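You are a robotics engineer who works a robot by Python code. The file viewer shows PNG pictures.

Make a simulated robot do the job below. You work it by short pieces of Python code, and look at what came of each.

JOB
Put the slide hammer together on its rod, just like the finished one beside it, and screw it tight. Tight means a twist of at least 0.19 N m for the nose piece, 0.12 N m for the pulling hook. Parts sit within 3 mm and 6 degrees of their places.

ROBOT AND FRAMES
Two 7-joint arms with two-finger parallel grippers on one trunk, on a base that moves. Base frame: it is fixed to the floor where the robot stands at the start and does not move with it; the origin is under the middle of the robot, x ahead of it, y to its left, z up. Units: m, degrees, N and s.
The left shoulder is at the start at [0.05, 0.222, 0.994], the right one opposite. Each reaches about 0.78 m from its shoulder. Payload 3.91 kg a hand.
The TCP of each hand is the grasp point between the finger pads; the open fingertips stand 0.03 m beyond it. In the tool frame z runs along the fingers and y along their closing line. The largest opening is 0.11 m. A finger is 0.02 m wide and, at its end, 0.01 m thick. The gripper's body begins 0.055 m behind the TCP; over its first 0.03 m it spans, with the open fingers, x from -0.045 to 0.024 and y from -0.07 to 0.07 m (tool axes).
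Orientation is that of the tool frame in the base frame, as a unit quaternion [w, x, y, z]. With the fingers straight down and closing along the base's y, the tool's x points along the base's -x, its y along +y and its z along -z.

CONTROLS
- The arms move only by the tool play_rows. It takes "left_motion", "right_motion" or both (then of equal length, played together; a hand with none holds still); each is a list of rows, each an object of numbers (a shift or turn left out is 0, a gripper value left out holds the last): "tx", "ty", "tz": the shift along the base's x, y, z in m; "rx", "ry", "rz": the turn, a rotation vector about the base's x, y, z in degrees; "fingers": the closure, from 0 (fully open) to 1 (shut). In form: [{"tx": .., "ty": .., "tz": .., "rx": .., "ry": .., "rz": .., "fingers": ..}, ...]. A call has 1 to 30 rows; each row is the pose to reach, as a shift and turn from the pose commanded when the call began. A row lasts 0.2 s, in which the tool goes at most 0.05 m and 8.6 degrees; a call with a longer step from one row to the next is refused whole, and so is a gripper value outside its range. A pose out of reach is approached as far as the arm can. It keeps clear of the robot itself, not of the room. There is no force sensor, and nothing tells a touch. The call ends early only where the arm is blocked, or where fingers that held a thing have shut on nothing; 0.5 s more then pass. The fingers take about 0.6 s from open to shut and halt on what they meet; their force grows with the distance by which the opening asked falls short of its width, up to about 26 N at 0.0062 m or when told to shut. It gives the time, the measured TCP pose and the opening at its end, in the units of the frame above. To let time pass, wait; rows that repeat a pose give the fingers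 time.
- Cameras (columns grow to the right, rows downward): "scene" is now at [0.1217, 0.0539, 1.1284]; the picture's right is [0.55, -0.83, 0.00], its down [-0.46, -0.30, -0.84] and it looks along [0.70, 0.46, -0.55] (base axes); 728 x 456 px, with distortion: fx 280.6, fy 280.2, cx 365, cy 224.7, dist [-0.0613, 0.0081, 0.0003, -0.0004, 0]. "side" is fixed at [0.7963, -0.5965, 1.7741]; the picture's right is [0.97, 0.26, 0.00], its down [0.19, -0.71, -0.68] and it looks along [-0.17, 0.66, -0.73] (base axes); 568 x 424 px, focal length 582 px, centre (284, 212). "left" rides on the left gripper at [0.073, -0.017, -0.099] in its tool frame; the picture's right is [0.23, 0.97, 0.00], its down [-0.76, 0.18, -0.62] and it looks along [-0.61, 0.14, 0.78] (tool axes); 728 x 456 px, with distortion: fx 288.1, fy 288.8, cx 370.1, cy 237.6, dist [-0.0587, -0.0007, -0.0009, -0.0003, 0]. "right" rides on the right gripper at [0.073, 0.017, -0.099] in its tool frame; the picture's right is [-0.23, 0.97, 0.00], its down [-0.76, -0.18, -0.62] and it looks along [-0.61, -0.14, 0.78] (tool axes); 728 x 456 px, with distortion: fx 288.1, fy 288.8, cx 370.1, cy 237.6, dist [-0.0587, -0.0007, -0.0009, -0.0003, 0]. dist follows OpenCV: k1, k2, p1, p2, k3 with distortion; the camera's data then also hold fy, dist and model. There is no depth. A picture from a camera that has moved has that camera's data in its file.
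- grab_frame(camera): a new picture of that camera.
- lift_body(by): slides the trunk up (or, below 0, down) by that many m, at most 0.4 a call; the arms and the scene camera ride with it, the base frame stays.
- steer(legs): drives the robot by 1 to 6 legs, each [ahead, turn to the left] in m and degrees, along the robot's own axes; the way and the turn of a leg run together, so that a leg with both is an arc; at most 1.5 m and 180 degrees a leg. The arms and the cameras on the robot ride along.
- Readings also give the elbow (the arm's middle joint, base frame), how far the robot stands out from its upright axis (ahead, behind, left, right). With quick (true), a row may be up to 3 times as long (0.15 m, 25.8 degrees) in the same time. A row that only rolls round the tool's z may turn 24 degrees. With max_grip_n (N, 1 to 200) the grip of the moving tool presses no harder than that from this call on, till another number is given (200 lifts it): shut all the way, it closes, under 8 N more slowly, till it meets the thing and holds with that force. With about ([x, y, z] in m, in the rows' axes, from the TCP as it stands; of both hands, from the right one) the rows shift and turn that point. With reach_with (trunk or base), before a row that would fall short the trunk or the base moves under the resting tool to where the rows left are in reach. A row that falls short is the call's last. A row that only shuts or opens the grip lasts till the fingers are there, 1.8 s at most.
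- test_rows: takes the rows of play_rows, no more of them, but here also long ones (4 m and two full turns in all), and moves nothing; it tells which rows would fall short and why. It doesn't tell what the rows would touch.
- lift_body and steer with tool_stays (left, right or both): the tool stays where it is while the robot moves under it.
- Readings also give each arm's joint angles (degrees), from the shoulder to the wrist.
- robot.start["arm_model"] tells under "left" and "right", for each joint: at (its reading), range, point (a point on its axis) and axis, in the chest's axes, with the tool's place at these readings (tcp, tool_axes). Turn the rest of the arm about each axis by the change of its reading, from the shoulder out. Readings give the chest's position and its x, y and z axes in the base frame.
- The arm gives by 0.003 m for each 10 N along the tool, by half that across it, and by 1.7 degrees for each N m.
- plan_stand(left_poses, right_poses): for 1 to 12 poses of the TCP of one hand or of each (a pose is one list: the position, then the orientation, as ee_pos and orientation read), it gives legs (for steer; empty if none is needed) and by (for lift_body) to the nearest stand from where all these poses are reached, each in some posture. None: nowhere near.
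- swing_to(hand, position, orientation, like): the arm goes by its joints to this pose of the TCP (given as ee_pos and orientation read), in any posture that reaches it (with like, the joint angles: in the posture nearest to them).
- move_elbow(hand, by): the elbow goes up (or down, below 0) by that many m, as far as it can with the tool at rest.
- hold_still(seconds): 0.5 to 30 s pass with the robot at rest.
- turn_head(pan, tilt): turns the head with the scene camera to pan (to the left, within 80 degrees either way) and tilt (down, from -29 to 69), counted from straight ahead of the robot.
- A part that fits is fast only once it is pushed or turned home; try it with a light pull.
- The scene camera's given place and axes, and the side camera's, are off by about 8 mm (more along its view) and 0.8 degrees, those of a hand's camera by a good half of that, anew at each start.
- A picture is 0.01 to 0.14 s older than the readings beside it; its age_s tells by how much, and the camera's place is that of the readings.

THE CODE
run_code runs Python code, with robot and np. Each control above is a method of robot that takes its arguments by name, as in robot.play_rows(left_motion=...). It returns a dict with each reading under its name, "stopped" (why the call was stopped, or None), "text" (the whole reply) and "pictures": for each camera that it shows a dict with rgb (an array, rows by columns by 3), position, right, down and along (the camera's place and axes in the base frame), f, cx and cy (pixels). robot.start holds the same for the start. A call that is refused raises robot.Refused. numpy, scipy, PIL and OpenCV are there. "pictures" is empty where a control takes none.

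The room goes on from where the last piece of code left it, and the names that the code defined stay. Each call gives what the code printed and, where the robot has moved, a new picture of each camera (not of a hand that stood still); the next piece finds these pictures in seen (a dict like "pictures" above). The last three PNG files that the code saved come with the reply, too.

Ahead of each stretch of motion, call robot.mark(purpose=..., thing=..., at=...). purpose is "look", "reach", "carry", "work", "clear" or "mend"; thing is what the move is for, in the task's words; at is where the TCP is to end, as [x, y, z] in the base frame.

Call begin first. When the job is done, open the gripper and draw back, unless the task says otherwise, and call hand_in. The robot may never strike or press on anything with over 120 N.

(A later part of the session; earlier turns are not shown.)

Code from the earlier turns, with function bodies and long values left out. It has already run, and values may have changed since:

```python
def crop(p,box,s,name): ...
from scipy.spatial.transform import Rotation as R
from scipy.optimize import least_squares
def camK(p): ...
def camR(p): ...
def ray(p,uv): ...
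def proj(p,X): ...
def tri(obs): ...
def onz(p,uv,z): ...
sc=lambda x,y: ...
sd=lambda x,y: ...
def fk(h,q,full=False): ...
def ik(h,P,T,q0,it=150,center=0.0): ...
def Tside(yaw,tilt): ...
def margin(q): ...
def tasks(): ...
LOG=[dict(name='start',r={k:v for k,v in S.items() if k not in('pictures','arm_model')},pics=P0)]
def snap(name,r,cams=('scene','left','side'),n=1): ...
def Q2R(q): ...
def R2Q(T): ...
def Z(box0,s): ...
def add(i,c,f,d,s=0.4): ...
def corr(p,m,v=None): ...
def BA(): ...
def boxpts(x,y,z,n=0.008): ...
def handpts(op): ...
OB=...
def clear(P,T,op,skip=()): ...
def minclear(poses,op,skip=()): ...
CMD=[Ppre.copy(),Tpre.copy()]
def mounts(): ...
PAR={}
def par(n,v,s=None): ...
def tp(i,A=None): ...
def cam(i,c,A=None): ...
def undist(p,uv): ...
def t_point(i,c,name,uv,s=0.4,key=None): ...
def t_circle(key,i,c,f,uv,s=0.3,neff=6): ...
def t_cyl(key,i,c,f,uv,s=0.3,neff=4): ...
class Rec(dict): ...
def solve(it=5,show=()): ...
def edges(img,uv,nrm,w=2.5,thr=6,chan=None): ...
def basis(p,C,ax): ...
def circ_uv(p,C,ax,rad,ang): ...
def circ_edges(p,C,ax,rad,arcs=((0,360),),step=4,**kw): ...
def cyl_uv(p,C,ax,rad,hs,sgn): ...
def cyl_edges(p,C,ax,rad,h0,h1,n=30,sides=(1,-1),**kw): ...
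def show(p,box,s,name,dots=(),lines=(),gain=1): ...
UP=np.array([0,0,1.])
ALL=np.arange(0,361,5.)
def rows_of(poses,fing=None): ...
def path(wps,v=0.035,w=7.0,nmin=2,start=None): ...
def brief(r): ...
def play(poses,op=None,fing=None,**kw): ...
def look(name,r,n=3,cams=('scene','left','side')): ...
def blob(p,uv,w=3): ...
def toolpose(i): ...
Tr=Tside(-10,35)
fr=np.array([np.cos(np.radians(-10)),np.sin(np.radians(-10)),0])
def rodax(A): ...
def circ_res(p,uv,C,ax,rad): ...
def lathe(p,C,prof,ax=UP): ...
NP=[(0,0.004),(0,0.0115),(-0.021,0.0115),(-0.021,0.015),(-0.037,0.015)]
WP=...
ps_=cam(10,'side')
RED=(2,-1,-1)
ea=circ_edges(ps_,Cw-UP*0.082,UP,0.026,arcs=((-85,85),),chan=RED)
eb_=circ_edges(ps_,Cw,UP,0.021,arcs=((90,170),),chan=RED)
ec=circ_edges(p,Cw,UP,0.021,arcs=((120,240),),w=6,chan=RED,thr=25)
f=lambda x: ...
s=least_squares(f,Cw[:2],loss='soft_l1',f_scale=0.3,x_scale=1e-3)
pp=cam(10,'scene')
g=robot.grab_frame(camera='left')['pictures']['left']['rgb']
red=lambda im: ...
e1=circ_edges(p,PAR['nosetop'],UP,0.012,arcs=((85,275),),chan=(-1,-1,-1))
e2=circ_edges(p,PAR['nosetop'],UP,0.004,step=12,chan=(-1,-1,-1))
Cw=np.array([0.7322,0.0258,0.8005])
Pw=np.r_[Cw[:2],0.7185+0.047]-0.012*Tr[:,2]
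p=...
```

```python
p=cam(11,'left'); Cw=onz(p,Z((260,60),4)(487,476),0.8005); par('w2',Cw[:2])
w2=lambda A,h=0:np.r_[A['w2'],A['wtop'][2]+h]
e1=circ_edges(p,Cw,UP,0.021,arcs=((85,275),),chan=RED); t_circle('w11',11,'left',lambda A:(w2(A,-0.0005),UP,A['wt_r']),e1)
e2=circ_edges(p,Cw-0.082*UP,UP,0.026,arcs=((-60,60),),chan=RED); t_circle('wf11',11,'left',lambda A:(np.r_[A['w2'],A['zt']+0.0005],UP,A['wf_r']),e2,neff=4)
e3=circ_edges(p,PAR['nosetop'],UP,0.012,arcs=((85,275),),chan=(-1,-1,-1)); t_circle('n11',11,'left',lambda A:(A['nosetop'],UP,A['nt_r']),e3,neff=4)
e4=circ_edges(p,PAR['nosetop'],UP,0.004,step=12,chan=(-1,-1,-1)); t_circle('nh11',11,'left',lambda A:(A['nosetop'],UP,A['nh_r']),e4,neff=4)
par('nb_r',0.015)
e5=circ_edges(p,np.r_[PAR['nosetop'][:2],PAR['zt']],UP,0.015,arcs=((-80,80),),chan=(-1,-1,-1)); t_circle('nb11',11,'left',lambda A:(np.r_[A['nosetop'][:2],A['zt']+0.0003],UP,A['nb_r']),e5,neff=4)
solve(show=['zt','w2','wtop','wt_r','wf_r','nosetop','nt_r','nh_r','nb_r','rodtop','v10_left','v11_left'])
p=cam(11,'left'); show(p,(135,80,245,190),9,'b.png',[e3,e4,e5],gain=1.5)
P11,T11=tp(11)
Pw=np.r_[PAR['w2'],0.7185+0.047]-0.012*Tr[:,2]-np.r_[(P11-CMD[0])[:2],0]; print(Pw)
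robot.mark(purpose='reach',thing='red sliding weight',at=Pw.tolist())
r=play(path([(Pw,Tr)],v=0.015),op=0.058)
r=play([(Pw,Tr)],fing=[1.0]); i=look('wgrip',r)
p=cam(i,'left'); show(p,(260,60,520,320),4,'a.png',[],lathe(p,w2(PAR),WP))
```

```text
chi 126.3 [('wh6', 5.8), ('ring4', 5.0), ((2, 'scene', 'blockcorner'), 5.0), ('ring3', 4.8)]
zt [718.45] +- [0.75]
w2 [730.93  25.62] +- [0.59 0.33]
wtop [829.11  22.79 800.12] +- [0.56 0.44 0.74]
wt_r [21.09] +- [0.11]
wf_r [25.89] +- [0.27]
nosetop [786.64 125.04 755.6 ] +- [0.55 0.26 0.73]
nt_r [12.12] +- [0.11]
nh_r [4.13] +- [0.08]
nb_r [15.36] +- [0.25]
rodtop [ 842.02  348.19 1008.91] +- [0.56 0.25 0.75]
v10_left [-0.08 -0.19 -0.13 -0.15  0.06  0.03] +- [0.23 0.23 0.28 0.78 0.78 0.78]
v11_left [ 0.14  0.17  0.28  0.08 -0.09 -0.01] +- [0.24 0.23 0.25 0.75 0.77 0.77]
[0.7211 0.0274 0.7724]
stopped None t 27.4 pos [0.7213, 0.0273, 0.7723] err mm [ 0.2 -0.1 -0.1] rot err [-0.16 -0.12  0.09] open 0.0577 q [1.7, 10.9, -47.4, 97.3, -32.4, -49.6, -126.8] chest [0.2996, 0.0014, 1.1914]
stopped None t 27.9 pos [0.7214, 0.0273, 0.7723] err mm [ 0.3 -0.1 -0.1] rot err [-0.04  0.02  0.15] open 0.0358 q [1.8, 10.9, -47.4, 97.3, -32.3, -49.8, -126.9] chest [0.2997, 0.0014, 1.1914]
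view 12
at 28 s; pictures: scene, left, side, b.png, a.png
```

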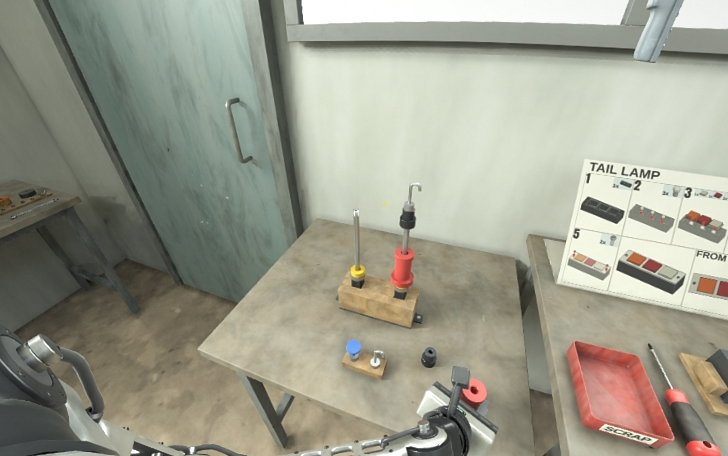

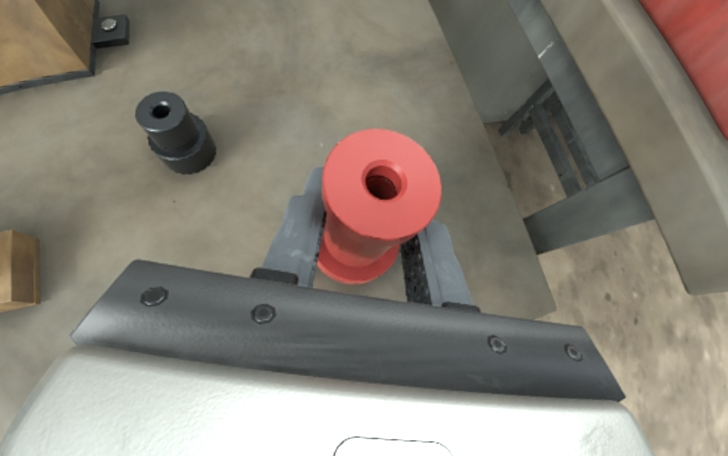

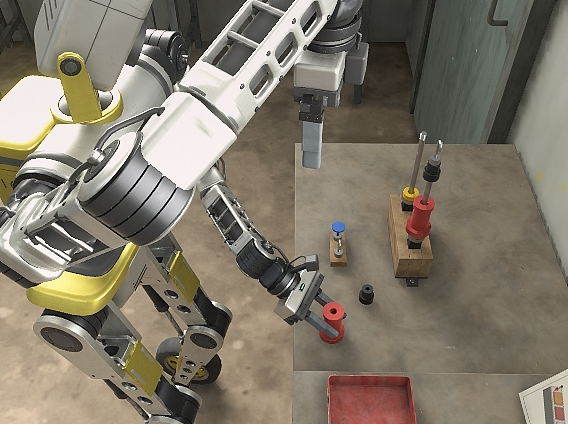

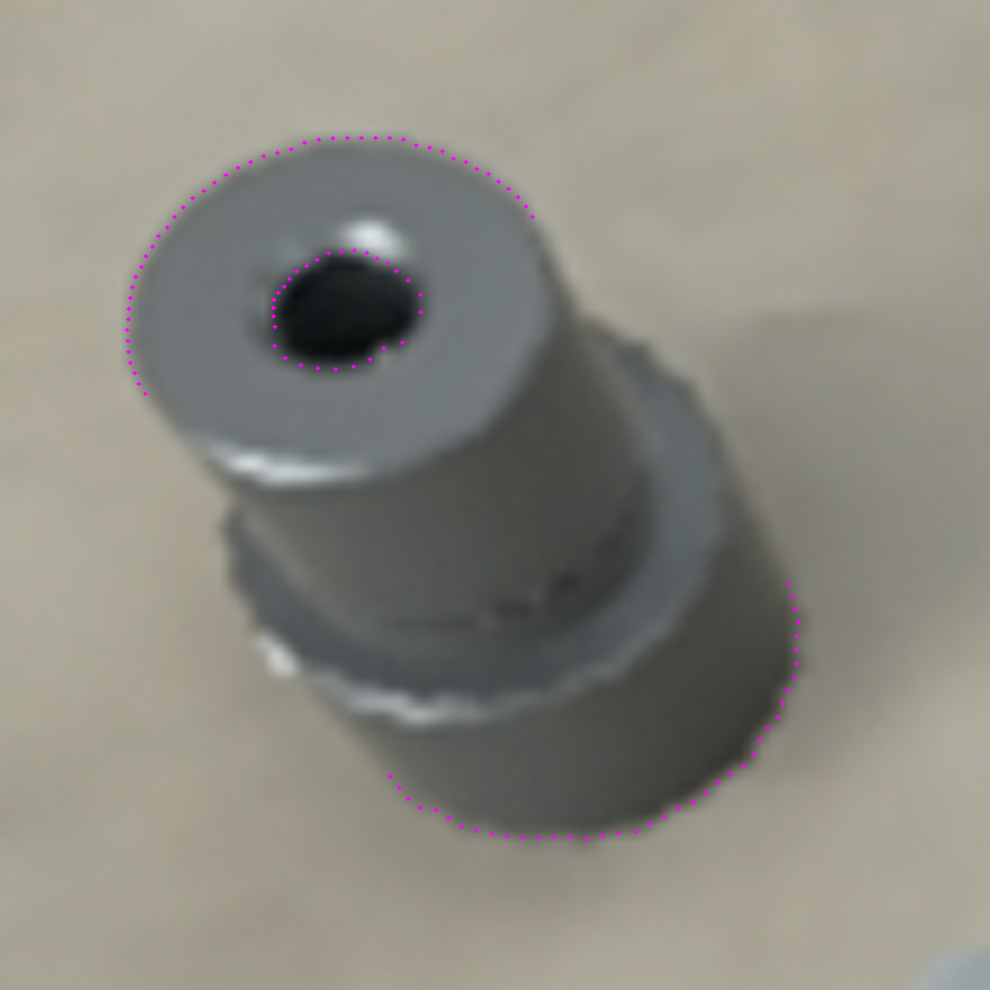

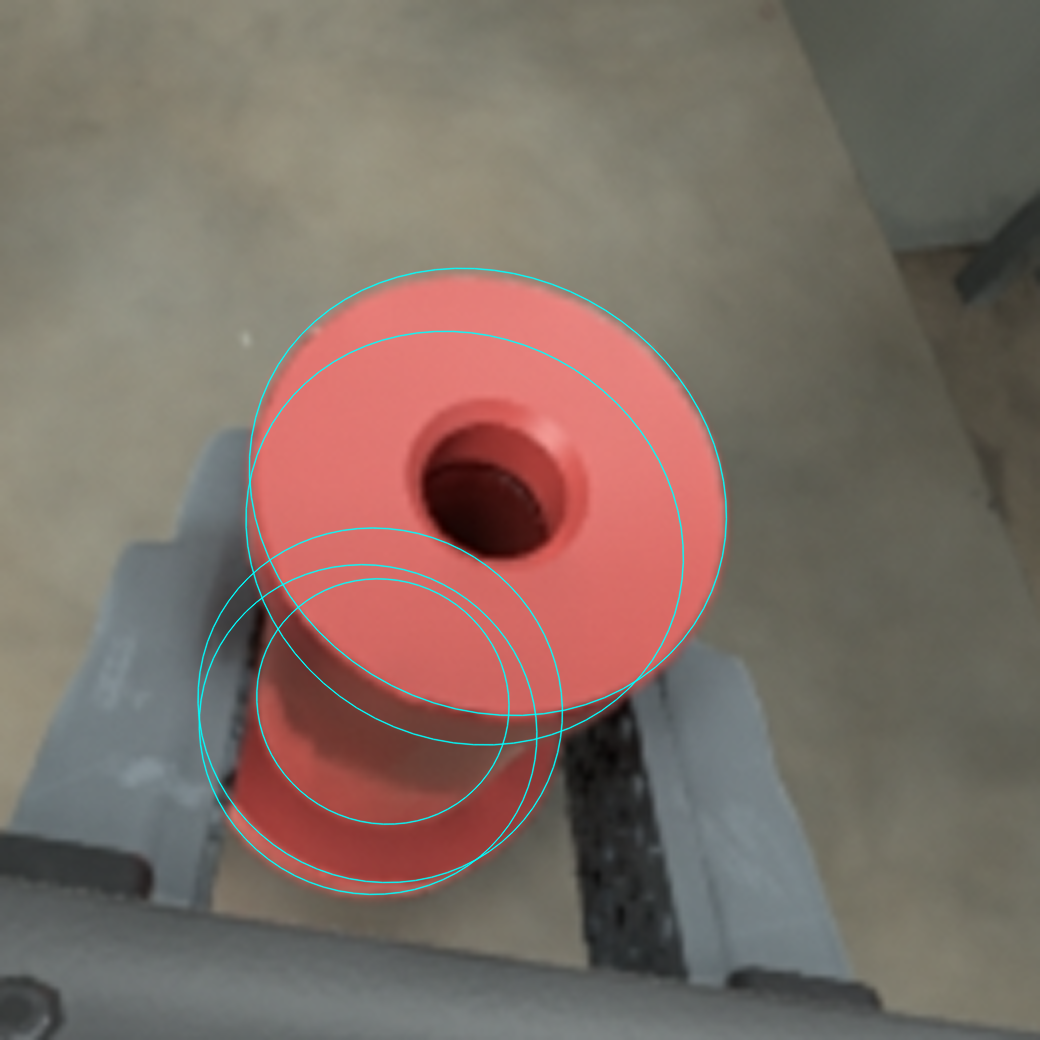

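```python
Pwo=np.r_[0.8418,0.3482,1.009+0.054+0.010]-np.r_[0.012*Tr[:2,2],0]
ps=path([(Pw+[0,0.002,0.05],Tr),([0.745,0.20,0.98],Tr),(Pwo+[-0.045,-0.008,0.012],Tr),(Pwo,Tr)],v=0.033)
print(len(ps),minclear(ps,0.036,skip=('weight',))); t=robot.test_rows(left_motion=rows_of(ps))['text']; print(t)
print(np.round([p_[0] for p_ in ps[-7:]],3))
if t.startswith('every'):
    robot.mark(purpose='carry',thing='red sliding weight',at=[float(Pwo[0]),float(Pwo[1]),0.894])
    r=play(ps); i=look('wover',r,n=4,cams=('scene','left','side','right'))
    p=cam(i,'left'); show(p,(260,60,520,320),4,'a.png',[],[circ_uv(p,PAR['collar']+0.012*UP,UP,0.017,ALL)])
    p=cam(i,'side'); show(p,(395,75,465,175),10,'b.png')
    p=cam(i,'scene'); show(p,(320,160,395,245),12,'c.png')
```

```text
18 {'table': 0.04, 'rod': 0.041, 'mw': 0.079, 'mtop': 0.064, 'mhook': 0.073, 'nose': 0.068, 'hook': 0.092}
every row is in reach
[[0.755 0.259 1.028]
 [0.761 0.289 1.051]
 [0.769 0.315 1.07 ]
 [0.779 0.334 1.082]
 [0.793 0.344 1.084]
 [0.818 0.349 1.078]
 [0.832 0.35  1.073]]
stopped None t 32.6 pos [0.8315, 0.3499, 1.0736] err mm [-0.6 -0.   0.6] rot err [0.12 0.11 0.1 ] open 0.0355 q [26.2, 57.0, -9.1, 111.4, 53.1, -65.1, -164.7] chest [0.3001, 0.0018, 1.1913]
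view 13
at 33 s; pictures: scene, left, side, a.png, b.png, c.png
```

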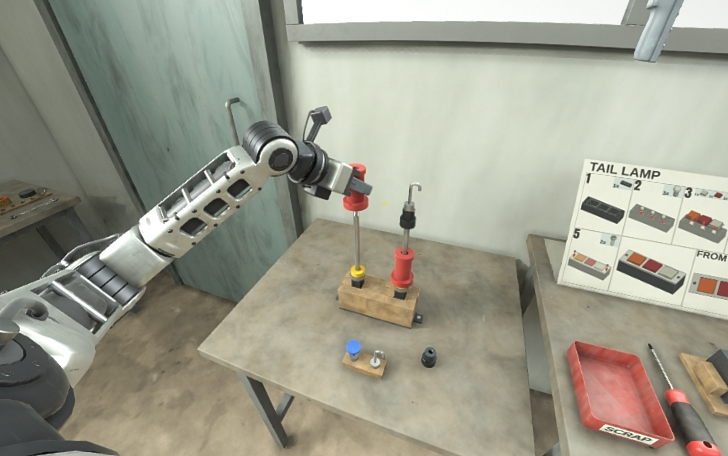

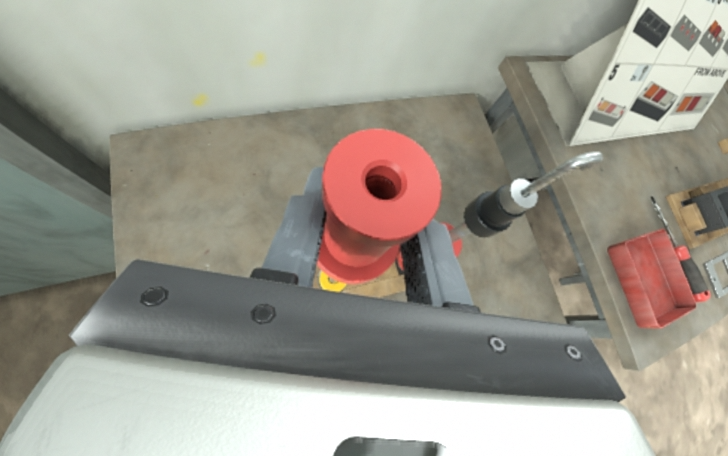

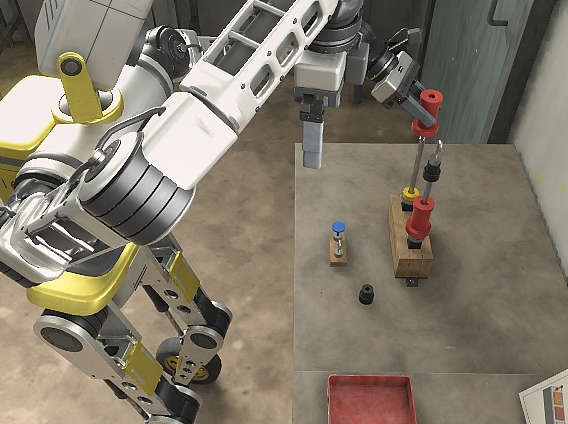

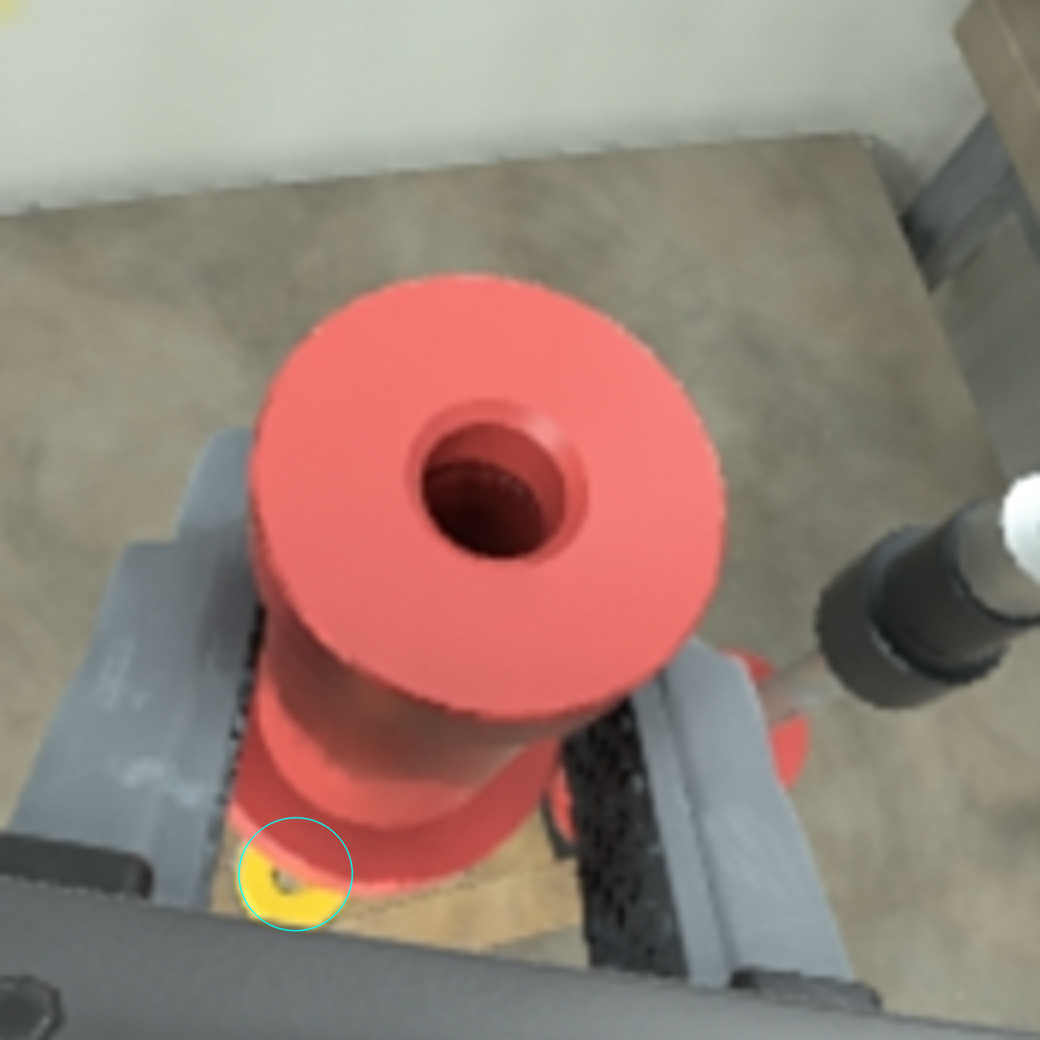

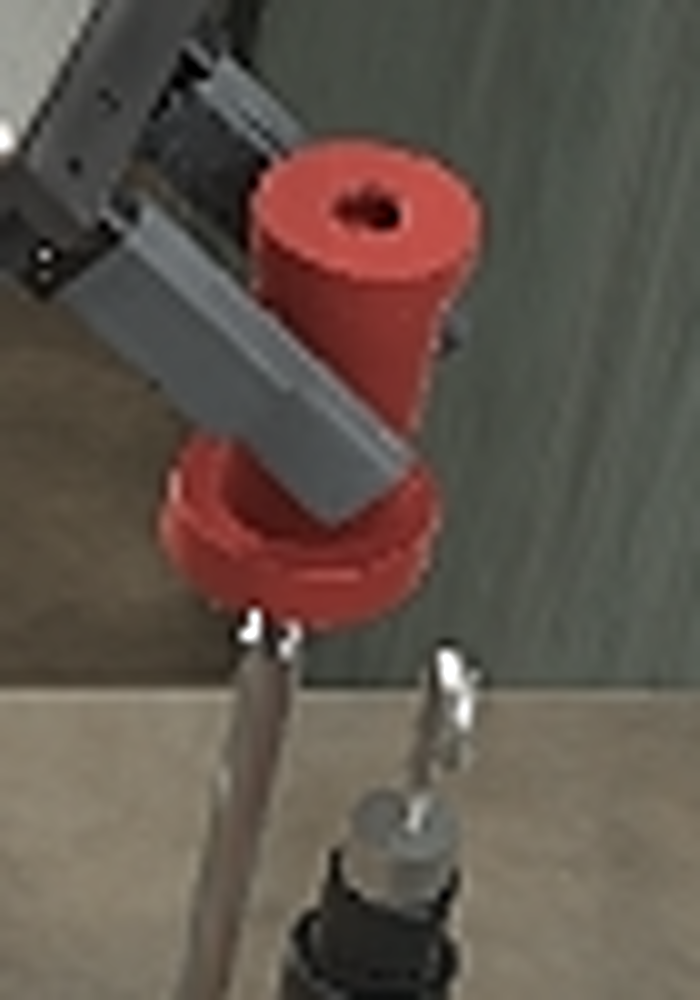

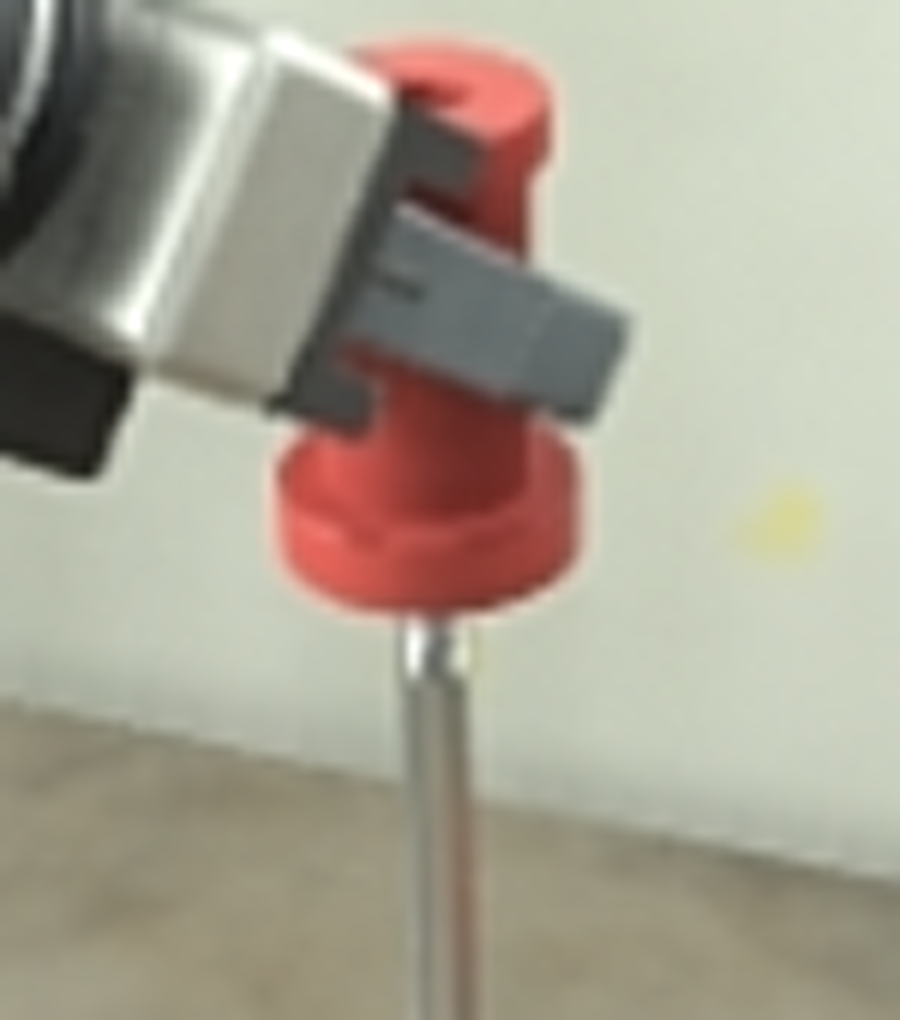

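```python
p=cam(13,'left')
e3=circ_edges(p,PAR['mhookbase'],UP,0.01,arcs=((-150,150),),w=3,chan=(1,1,1)); t_circle('mh13',13,'left',lambda A:(A['mhookbase'],UP,A['hub_r']),e3)
par('mnb',0.994)
for j in (6,7,8,13):
    e=circ_edges(cam(j,'left'),np.r_[PAR['mhookbase'][:2],0.9945],UP,0.0153,arcs=((-80,-25),(25,80)),chan=(-1,-1,-1),w=3); t_circle('mnb%d'%j,j,'left',lambda A:(np.r_[A['mhookbase'][:2],A['mnb']],UP,A['nb_r']),e,neff=4)
solve(show=['rodtop','collar','mnb','nb_r','mhookbase','v13_left'])
def fitw(i,C0):
    p=cam(i,'left')
    ea=circ_edges(p,C0,UP,0.021,arcs=((85,275),),chan=RED,w=4); eb=circ_edges(p,C0-0.082*UP,UP,0.026,arcs=((-45,45),),chan=(1,-1,0),w=3); ec=circ_edges(p,C0,UP,0.0206,arcs=((-70,70),),chan=(1,1,1),w=4)
    def f(x):
        ax=np.r_[x[3:5],1]; ax/=np.linalg.norm(ax)
        return np.r_[circ_res(p,ea,x[:3]-0.0005*ax,ax,0.021),circ_res(p,eb,x[:3]-0.0813*ax,ax,0.026),circ_res(p,ec,x[:3]-0.0003*ax,ax,0.0208)]*1e3
    s=least_squares(f,np.r_[C0,0,0],loss='soft_l1',f_scale=0.1,x_scale=1e-3); ax=np.r_[s.x[3:5],1]
    print('top',s.x[:3]*1e3,'tilt',np.degrees(s.x[3:5]),'bottom',(s.x[:3]-0.082*ax)*1e3,s.fun.std()); return s.x,[ea,eb,ec]
x,e=fitw(12,w2(PAR)); print(w2(PAR))
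x,e=fitw(13,np.r_[0.8418,0.3482,1.019+0.0815])
show(cam(13,'left'),(300,110,560,320),4,'a.png',e+[e3])
```

```text
chi 134.6 [('wh6', 5.9), ('ring4', 5.0), ((2, 'scene', 'blockcorner'), 5.0), ('ring3', 4.8)]
rodtop [ 842.19  348.31 1008.79] +- [0.55 0.23 0.75]
collar [842.1  348.26 827.35] +- [0.55 0.23 0.74]
mnb [993.92] +- [0.73]
nb_r [15.41] +- [0.13]
mhookbase [ 866.8   241.01 1043.97] +- [0.53 0.34 0.64]
v13_left [-0.29 -0.36  0.17 -0.25  0.04 -0.3 ] +- [0.21 0.23 0.25 0.77 0.77 0.77]
top [730.5217  25.6174 800.2207] tilt [0.0415 0.0694] bottom [730.4623  25.518  718.2207] 0.2392768547675412
[0.731  0.0256 0.8001]
top [ 841.6066  347.3968 1100.736 ] tilt [ 0.2905 -0.309 ] bottom [ 841.1909  347.839  1018.736 ] 0.22381237705755086
at 33 s; pictures: a.png
```

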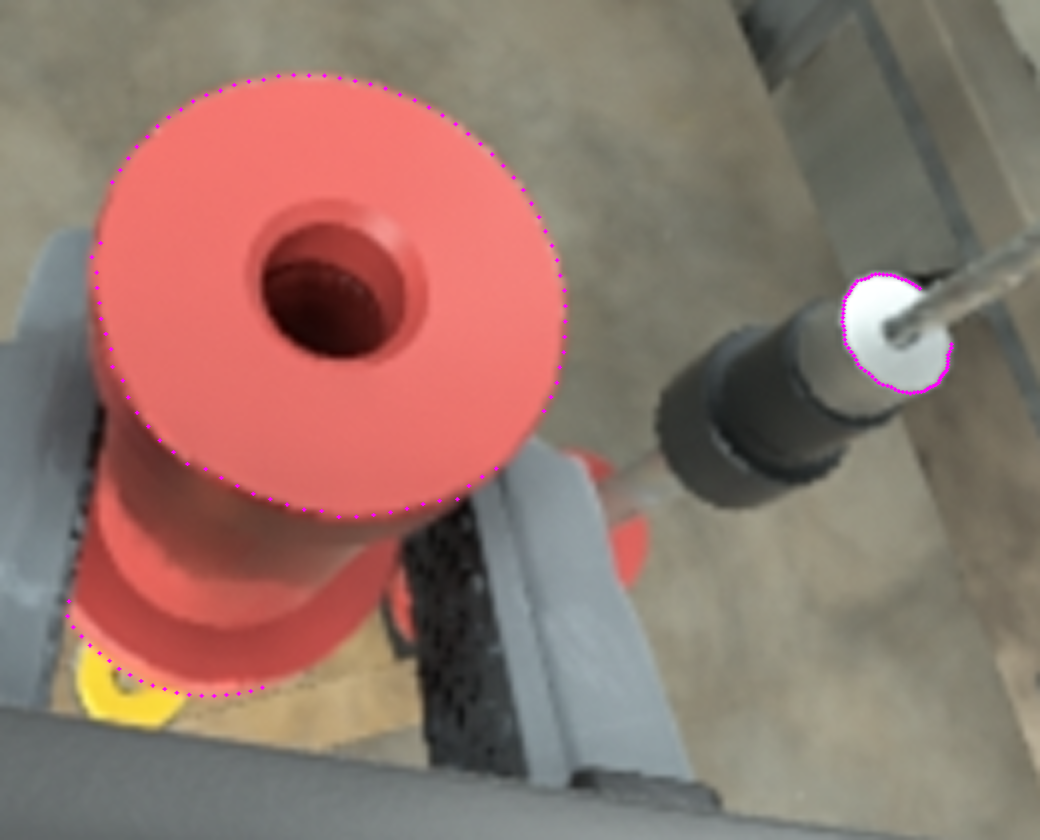

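```python
P_=CMD[0]+[0.0004,0.0003,0]
r=play(path([(P_+[0,0,-0.004],Tr),(P_+[0,0,-0.024],Tr)],v=0.006)); i=look('won',r,n=2)
x,e=fitw(i,np.r_[0.842,0.348,1.1007-0.024])
if abs(x[2]-(1.1007-0.024))<0.0012 and np.abs(x[3:5]).max()<0.015:
    r=play(path([(np.r_[P_[:2],0.8936],Tr)],v=0.014)); i=look('wdown',r)
    x,e=fitw(i,np.r_[0.842,0.348,0.9213]); print(PAR['mwtop'])
p=cam(i,'side'); show(p,(380,140,450,230),10,'b.png')
p=cam(i,'scene'); show(p,(325,225,425,305),10,'c.png')
```

```text
stopped None t 34.0 pos [0.8314, 0.3515, 1.0479] err mm [-1.1  1.3 -1.1] rot err [0.02 0.12 0.04] open 0.0355 q [22.9, 59.3, -11.7, 110.8, 52.2, -58.9, -163.2] chest [0.3002, 0.0018, 1.1915]
view 14
top [ 842.2109  348.4799 1076.2589] tilt [ 0.2663 -0.2819] bottom [841.8298 348.8833 994.2589] 0.23355424258989396
stopped None t 36.9 pos [0.8307, 0.3503, 0.8946] err mm [-1.8  0.1  1. ] rot err [ 0.1  -0.15  0.1 ] open 0.0355 q [15.8, 58.8, -30.1, 99.1, 37.8, -31.7, -154.8] chest [0.2989, 0.0011, 1.1939]
view 15
top [841.8793 348.3024 921.3182] tilt [ 0.1373 -0.099 ] bottom [841.6828 348.444  839.3182] 0.2441256242990703
[0.8665 0.241  0.9213]
at 37 s; pictures: scene, left, side, b.png, c.png
```

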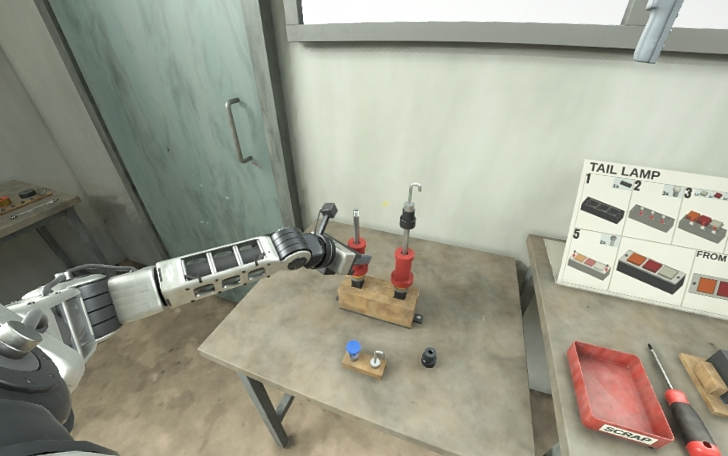

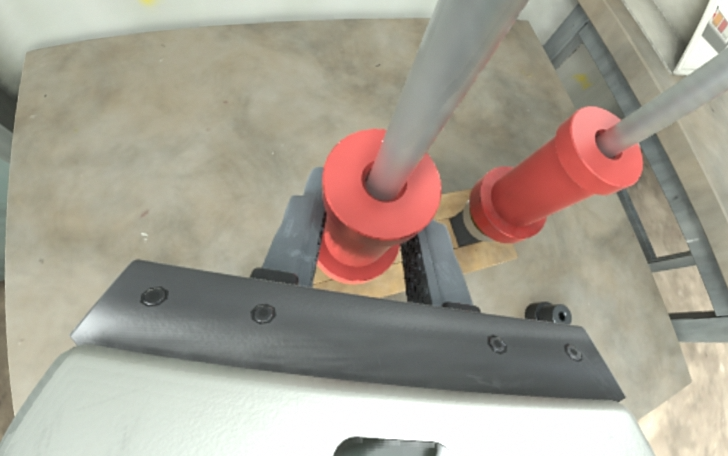

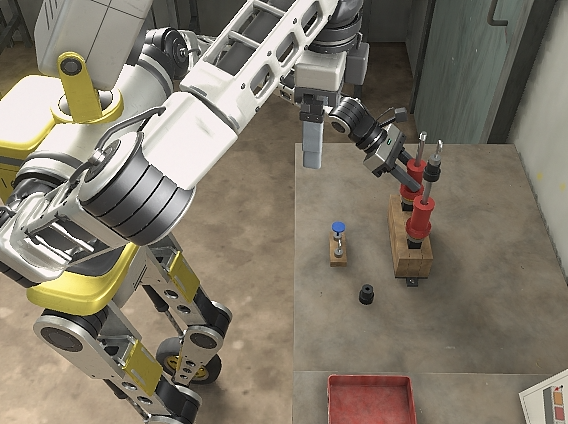

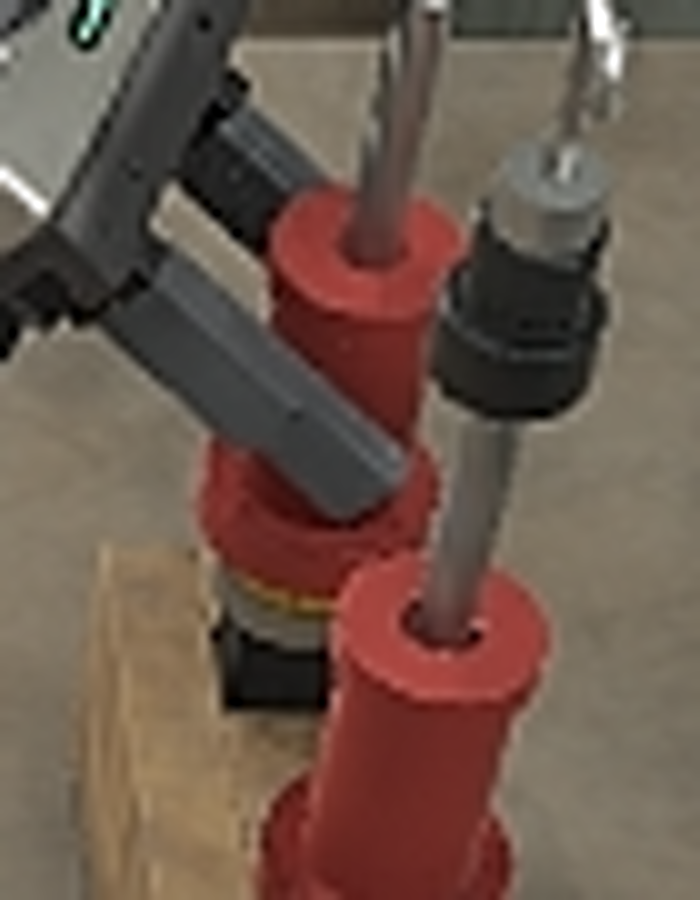

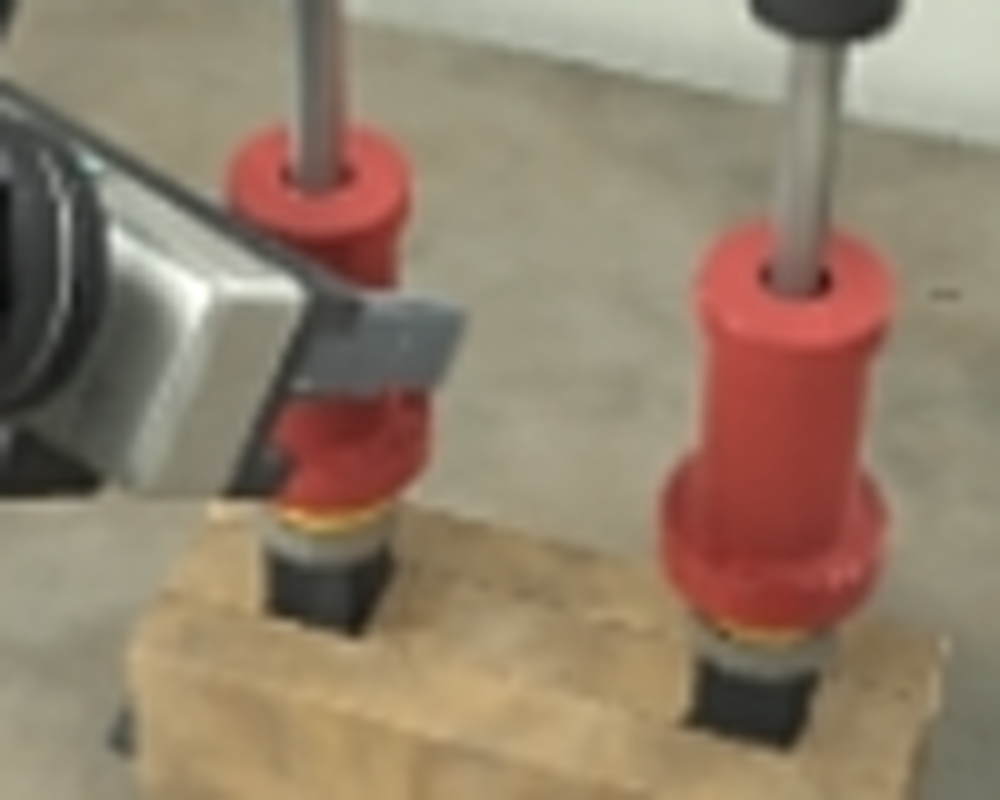

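```python
OB['weight']=('c',0.842,0.3483,0.021,0.72,0.9215); OB['wfl']=('c',0.842,0.3483,0.026,0.72,0.854)
Pn=np.r_[PAR['nosetop'][:2],0.7185+0.002+0.030]; Tn=Tside(165,90)
Pnpre=Pn+[0,0,0.07]
ps=path([(CMD[0]-0.055*fr+[0,0,0.006],Tr),([0.745,0.31,0.90],Tside(25,50)),([0.74,0.20,0.885],Tside(95,75)),(Pnpre,Tn)],w=8.3)
print(len(ps),minclear(ps,0.06)); t=robot.test_rows(left_motion=rows_of(ps)); print(t)
q=np.array(LOG[-1]['r']['left_joint angles']); CH=np.array([0.2996,0.0014,1.1914])
for P,T in ps[::3]+ps[-1:]:
    q,e=ik('left',P-CH,T,q); print(np.round(P,3),np.round(q),np.round(fk('left',q,True)[2][3]+CH,2))
```

```text
26 {'table': 0.071, 'rod': 0.023, 'collar': 0.044, 'mw': 0.037, 'mtop': 0.048, 'mhook': 0.044, 'weight': 0.008, 'nose': 0.037, 'hook': 0.055, 'blue': 0.081, 'block': 0.047, 'wfl': 0.017}
{'stopped': None, 'text': 'every row is in reach', 'every row is in reach': '', 'pictures': {}}
[0.816 0.354 0.896] [  11.   62.  -28.  103.   37.  -31. -152.] [0.4  0.48 1.05]
[0.761 0.351 0.9  ] [  -3.   62.  -17.  117.   23.  -47. -132.] [0.36 0.48 1.05]
[0.745 0.312 0.9  ] [  10.   45.  -24.  122.   12.  -85. -120.] [0.41 0.43 0.98]
[0.742 0.276 0.898] [  18.   30.  -26.  116.    5. -106. -106.] [0.45 0.36 0.95]
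[0.741 0.238 0.893] [  25.   19.  -27.  107.    3. -115.  -88.] [0.49 0.31 0.94]
[0.74  0.203 0.886] [  46.   30.  -53.   98.   43. -115.  -40.] [0.55 0.36 1.02]
[0.746 0.175 0.873] [  43.   24.  -48.   92.   41. -115.  -20.] [0.55 0.33 1.  ]
[0.762 0.149 0.851] [  40.   18.  -42.   86.   37. -110.   -1.] [0.55 0.3  0.98]
[0.783 0.128 0.824] [  38.   12.  -38.   78.   31. -103.   16.] [0.54 0.28 0.97]
[0.787 0.125 0.82 ] [  38.   12.  -37.   77.   31. -102.   18.] [0.54 0.27 0.97]
at 37 s; pictures: scene, side
```

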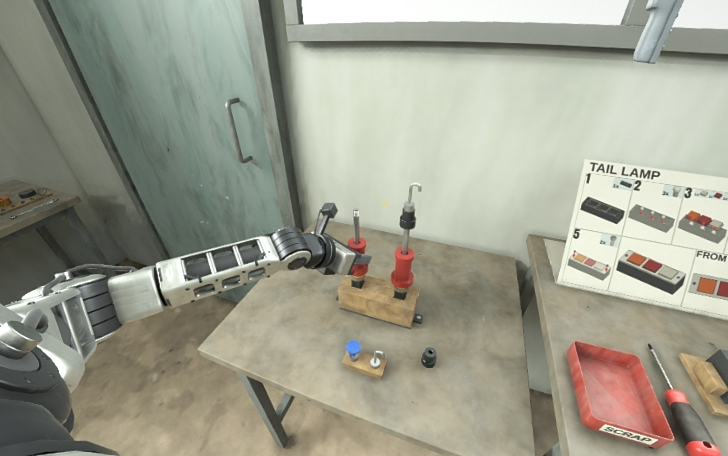

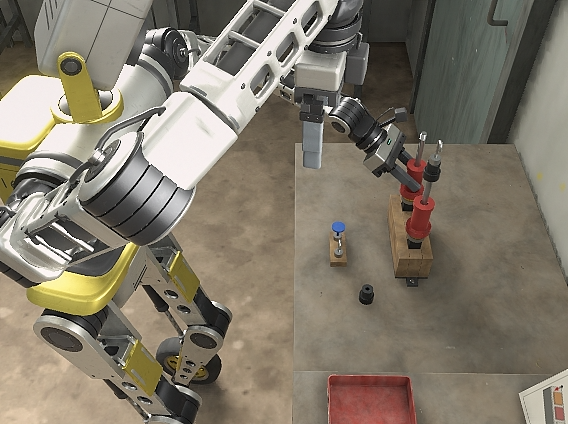

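```python
def Troll(yaw,tilt,roll): return Tside(yaw,tilt)@R.from_euler('z',-roll,degrees=True).as_matrix()
ps=path([(CMD[0]-0.055*fr+[0,0,0.006],Tr),([0.748,0.31,0.895],Troll(-10,48,40)),([0.745,0.20,0.875],Troll(-10,70,108)),(Pnpre,Tn)],w=8.3)
mc=minclear(ps[5:],0.06); print(len(ps),mc); t=robot.test_rows(left_motion=rows_of(ps))['text']; print(t)
if t.startswith('every') and min(mc.values())>0.025:
    robot.mark(purpose='clear',thing='red sliding weight',at=CMD[0].tolist())
    r=play([(CMD[0],CMD[1])],op=0.06)
    robot.mark(purpose='reach',thing='nose piece',at=Pn.tolist())
    r=play(ps); i=look('npre',r)
    NP=[(0,0.004),(0,0.012),(-0.020,0.012),(-0.020,0.0154),(-0.037,0.0154)]
    p=cam(i,'left'); show(p,(280,80,460,240),6,'a.png',[],lathe(p,PAR['nosetop'],NP))
```

```text
26 {'table': 0.071, 'rod': 0.062, 'collar': 0.066, 'mw': 0.037, 'mtop': 0.048, 'mhook': 0.044, 'weight': 0.047, 'nose': 0.037, 'hook': 0.039, 'blue': 0.064, 'block': 0.046, 'wfl': 0.046}
every row is in reach
stopped None t 38.1 pos [0.8328, 0.3494, 0.8929] err mm [ 0.3 -0.8 -0.7] rot err [ 0.1  -0.15  0.1 ] open 0.0597 q [15.9, 58.6, -30.3, 98.6, 37.9, -31.4, -155.0] chest [0.2986, 0.0008, 1.1938]
stopped None t 43.7 pos [0.7861, 0.1243, 0.8208] err mm [-0.6 -0.8  0.3] rot err [ 0.11 -0.01 -0.06] open 0.0597 q [29.4, -7.1, -10.3, 76.6, -1.2, -106.8, -3.1] chest [0.2986, 0.0008, 1.1934]
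view 16
at 44 s; pictures: scene, left, side, a.png
```

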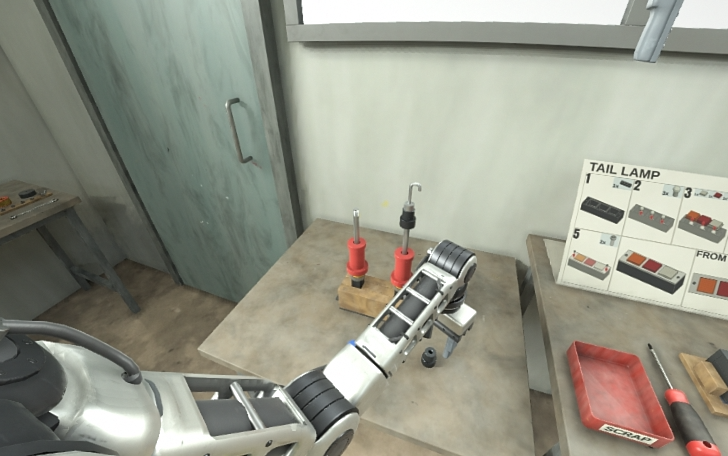

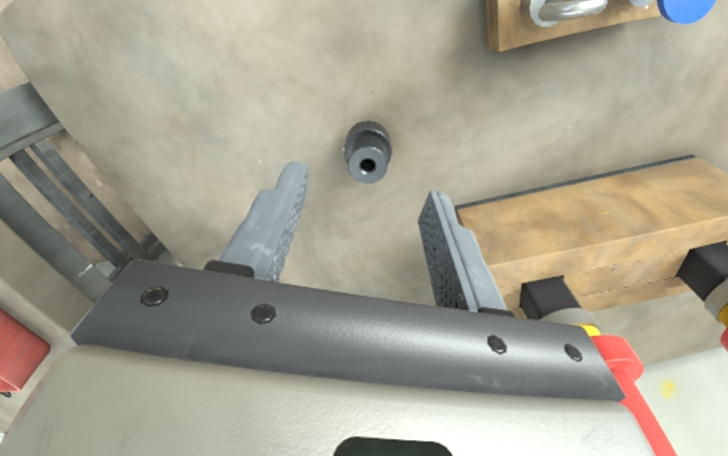

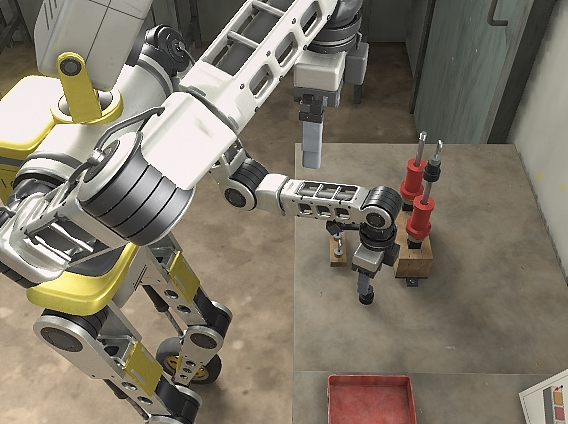

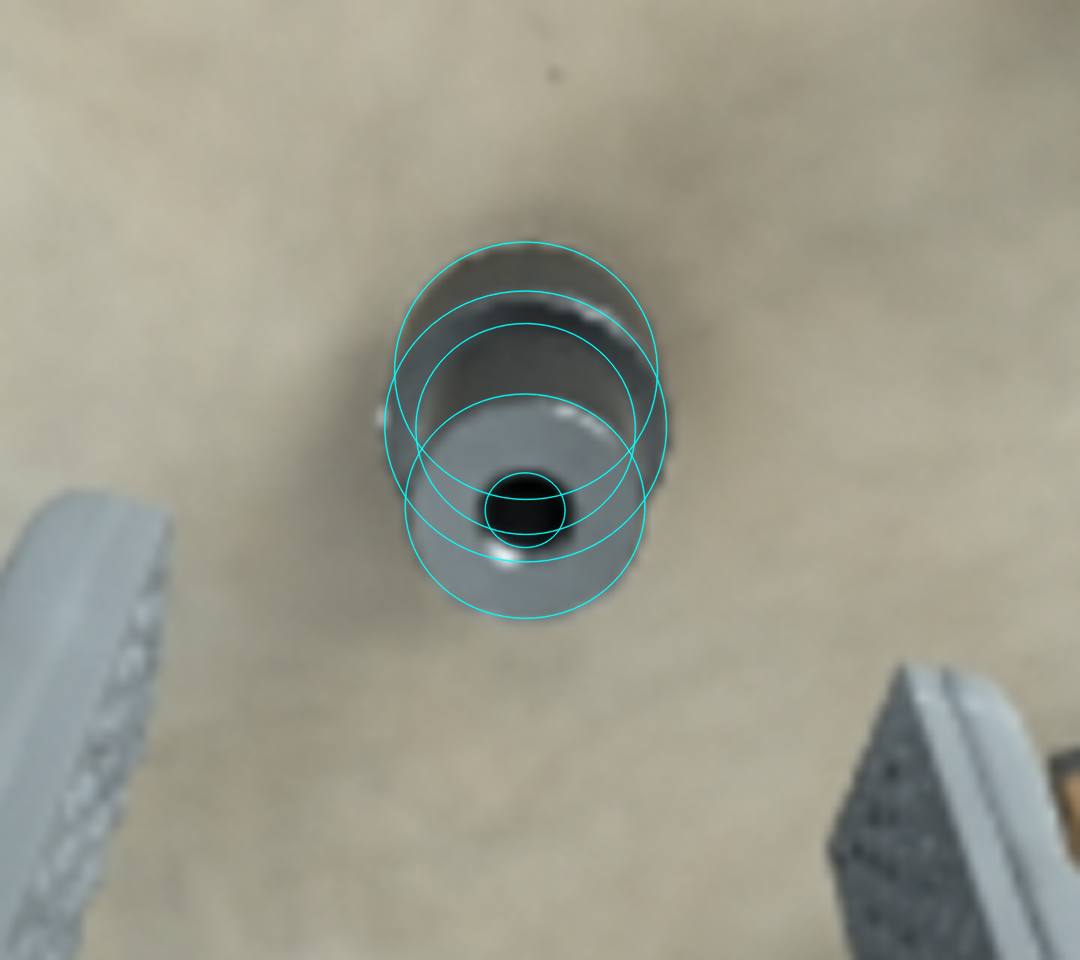

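```python
p=cam(16,'left'); DK=(-1,-1,-1)
e3=circ_edges(p,PAR['nosetop'],UP,0.012,arcs=((95,265),),chan=DK); t_circle('n16',16,'left',lambda A:(A['nosetop'],UP,A['nt_r']),e3,neff=4)
e4=circ_edges(p,PAR['nosetop'],UP,0.004,step=12,chan=DK); t_circle('nh16',16,'left',lambda A:(A['nosetop'],UP,A['nh_r']),e4,neff=4)
e5=circ_edges(p,np.r_[PAR['nosetop'][:2],PAR['zt']],UP,0.0154,arcs=((-80,80),),chan=DK); t_circle('nb16',16,'left',lambda A:(np.r_[A['nosetop'][:2],A['zt']+0.0003],UP,A['nb_r']),e5,neff=4)
solve(show=['m_left','zt','nosetop','rodtop','collar','mhookbase','mnb','v16_left'])
Pn=np.r_[PAR['nosetop'][:2],PAR['zt'][0]+0.002+0.030]
r=play(path([(Pn,Tn)],v=0.022),op=0.048)
r=play([(Pn,Tn)],fing=[1.0]); i=look('ngrip',r)
p=cam(i,'left'); show(p,(290,150,450,310),6,'a.png',[],lathe(p,PAR['nosetop'],NP))
show(p,(480,0,728,160),4,'b.png',[proj(p,PAR['hookbase'])])
```

```text
chi 156.3 [('nh16', 9.4), ('n16', 7.1), ('wh6', 5.8), ('ring4', 5.1)]
m_left [ 1.36 -0.18  2.32  4.37 -2.14 -1.63] +- [0.18 0.3  0.62 0.87 0.77 0.87]
zt [718.39] +- [0.72]
nosetop [786.85 125.08 755.35] +- [0.39 0.2  0.68]
rodtop [ 842.3   348.29 1008.72] +- [0.45 0.23 0.73]
collar [842.21 348.26 827.24] +- [0.46 0.22 0.72]
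mhookbase [ 866.9  241.  1043.9] +- [0.43 0.34 0.61]
mnb [993.86] +- [0.7]
v16_left [-0.   -0.04 -0.1  -0.07  0.03 -0.  ] +- [0.27 0.22 0.28 0.77 0.78 0.79]
stopped None t 45.1 pos [0.7871, 0.1237, 0.7507] err mm [ 0.2 -1.4  0.3] rot err [0.16 0.33 0.05] open 0.0476 q [28.0, -6.8, -10.4, 64.9, -1.2, -93.8, -2.9] chest [0.2985, 0.0008, 1.1934]
stopped None t 46.1 pos [0.7872, 0.1238, 0.7507] err mm [ 0.3 -1.3  0.3] rot err [0.16 0.33 0.05] open 0.0313 q [28.0, -6.8, -10.3, 64.9, -1.2, -93.8, -2.9] chest [0.2986, 0.0008, 1.1934]
view 17
at 46 s; pictures: scene, left, side, a.png, b.png
```

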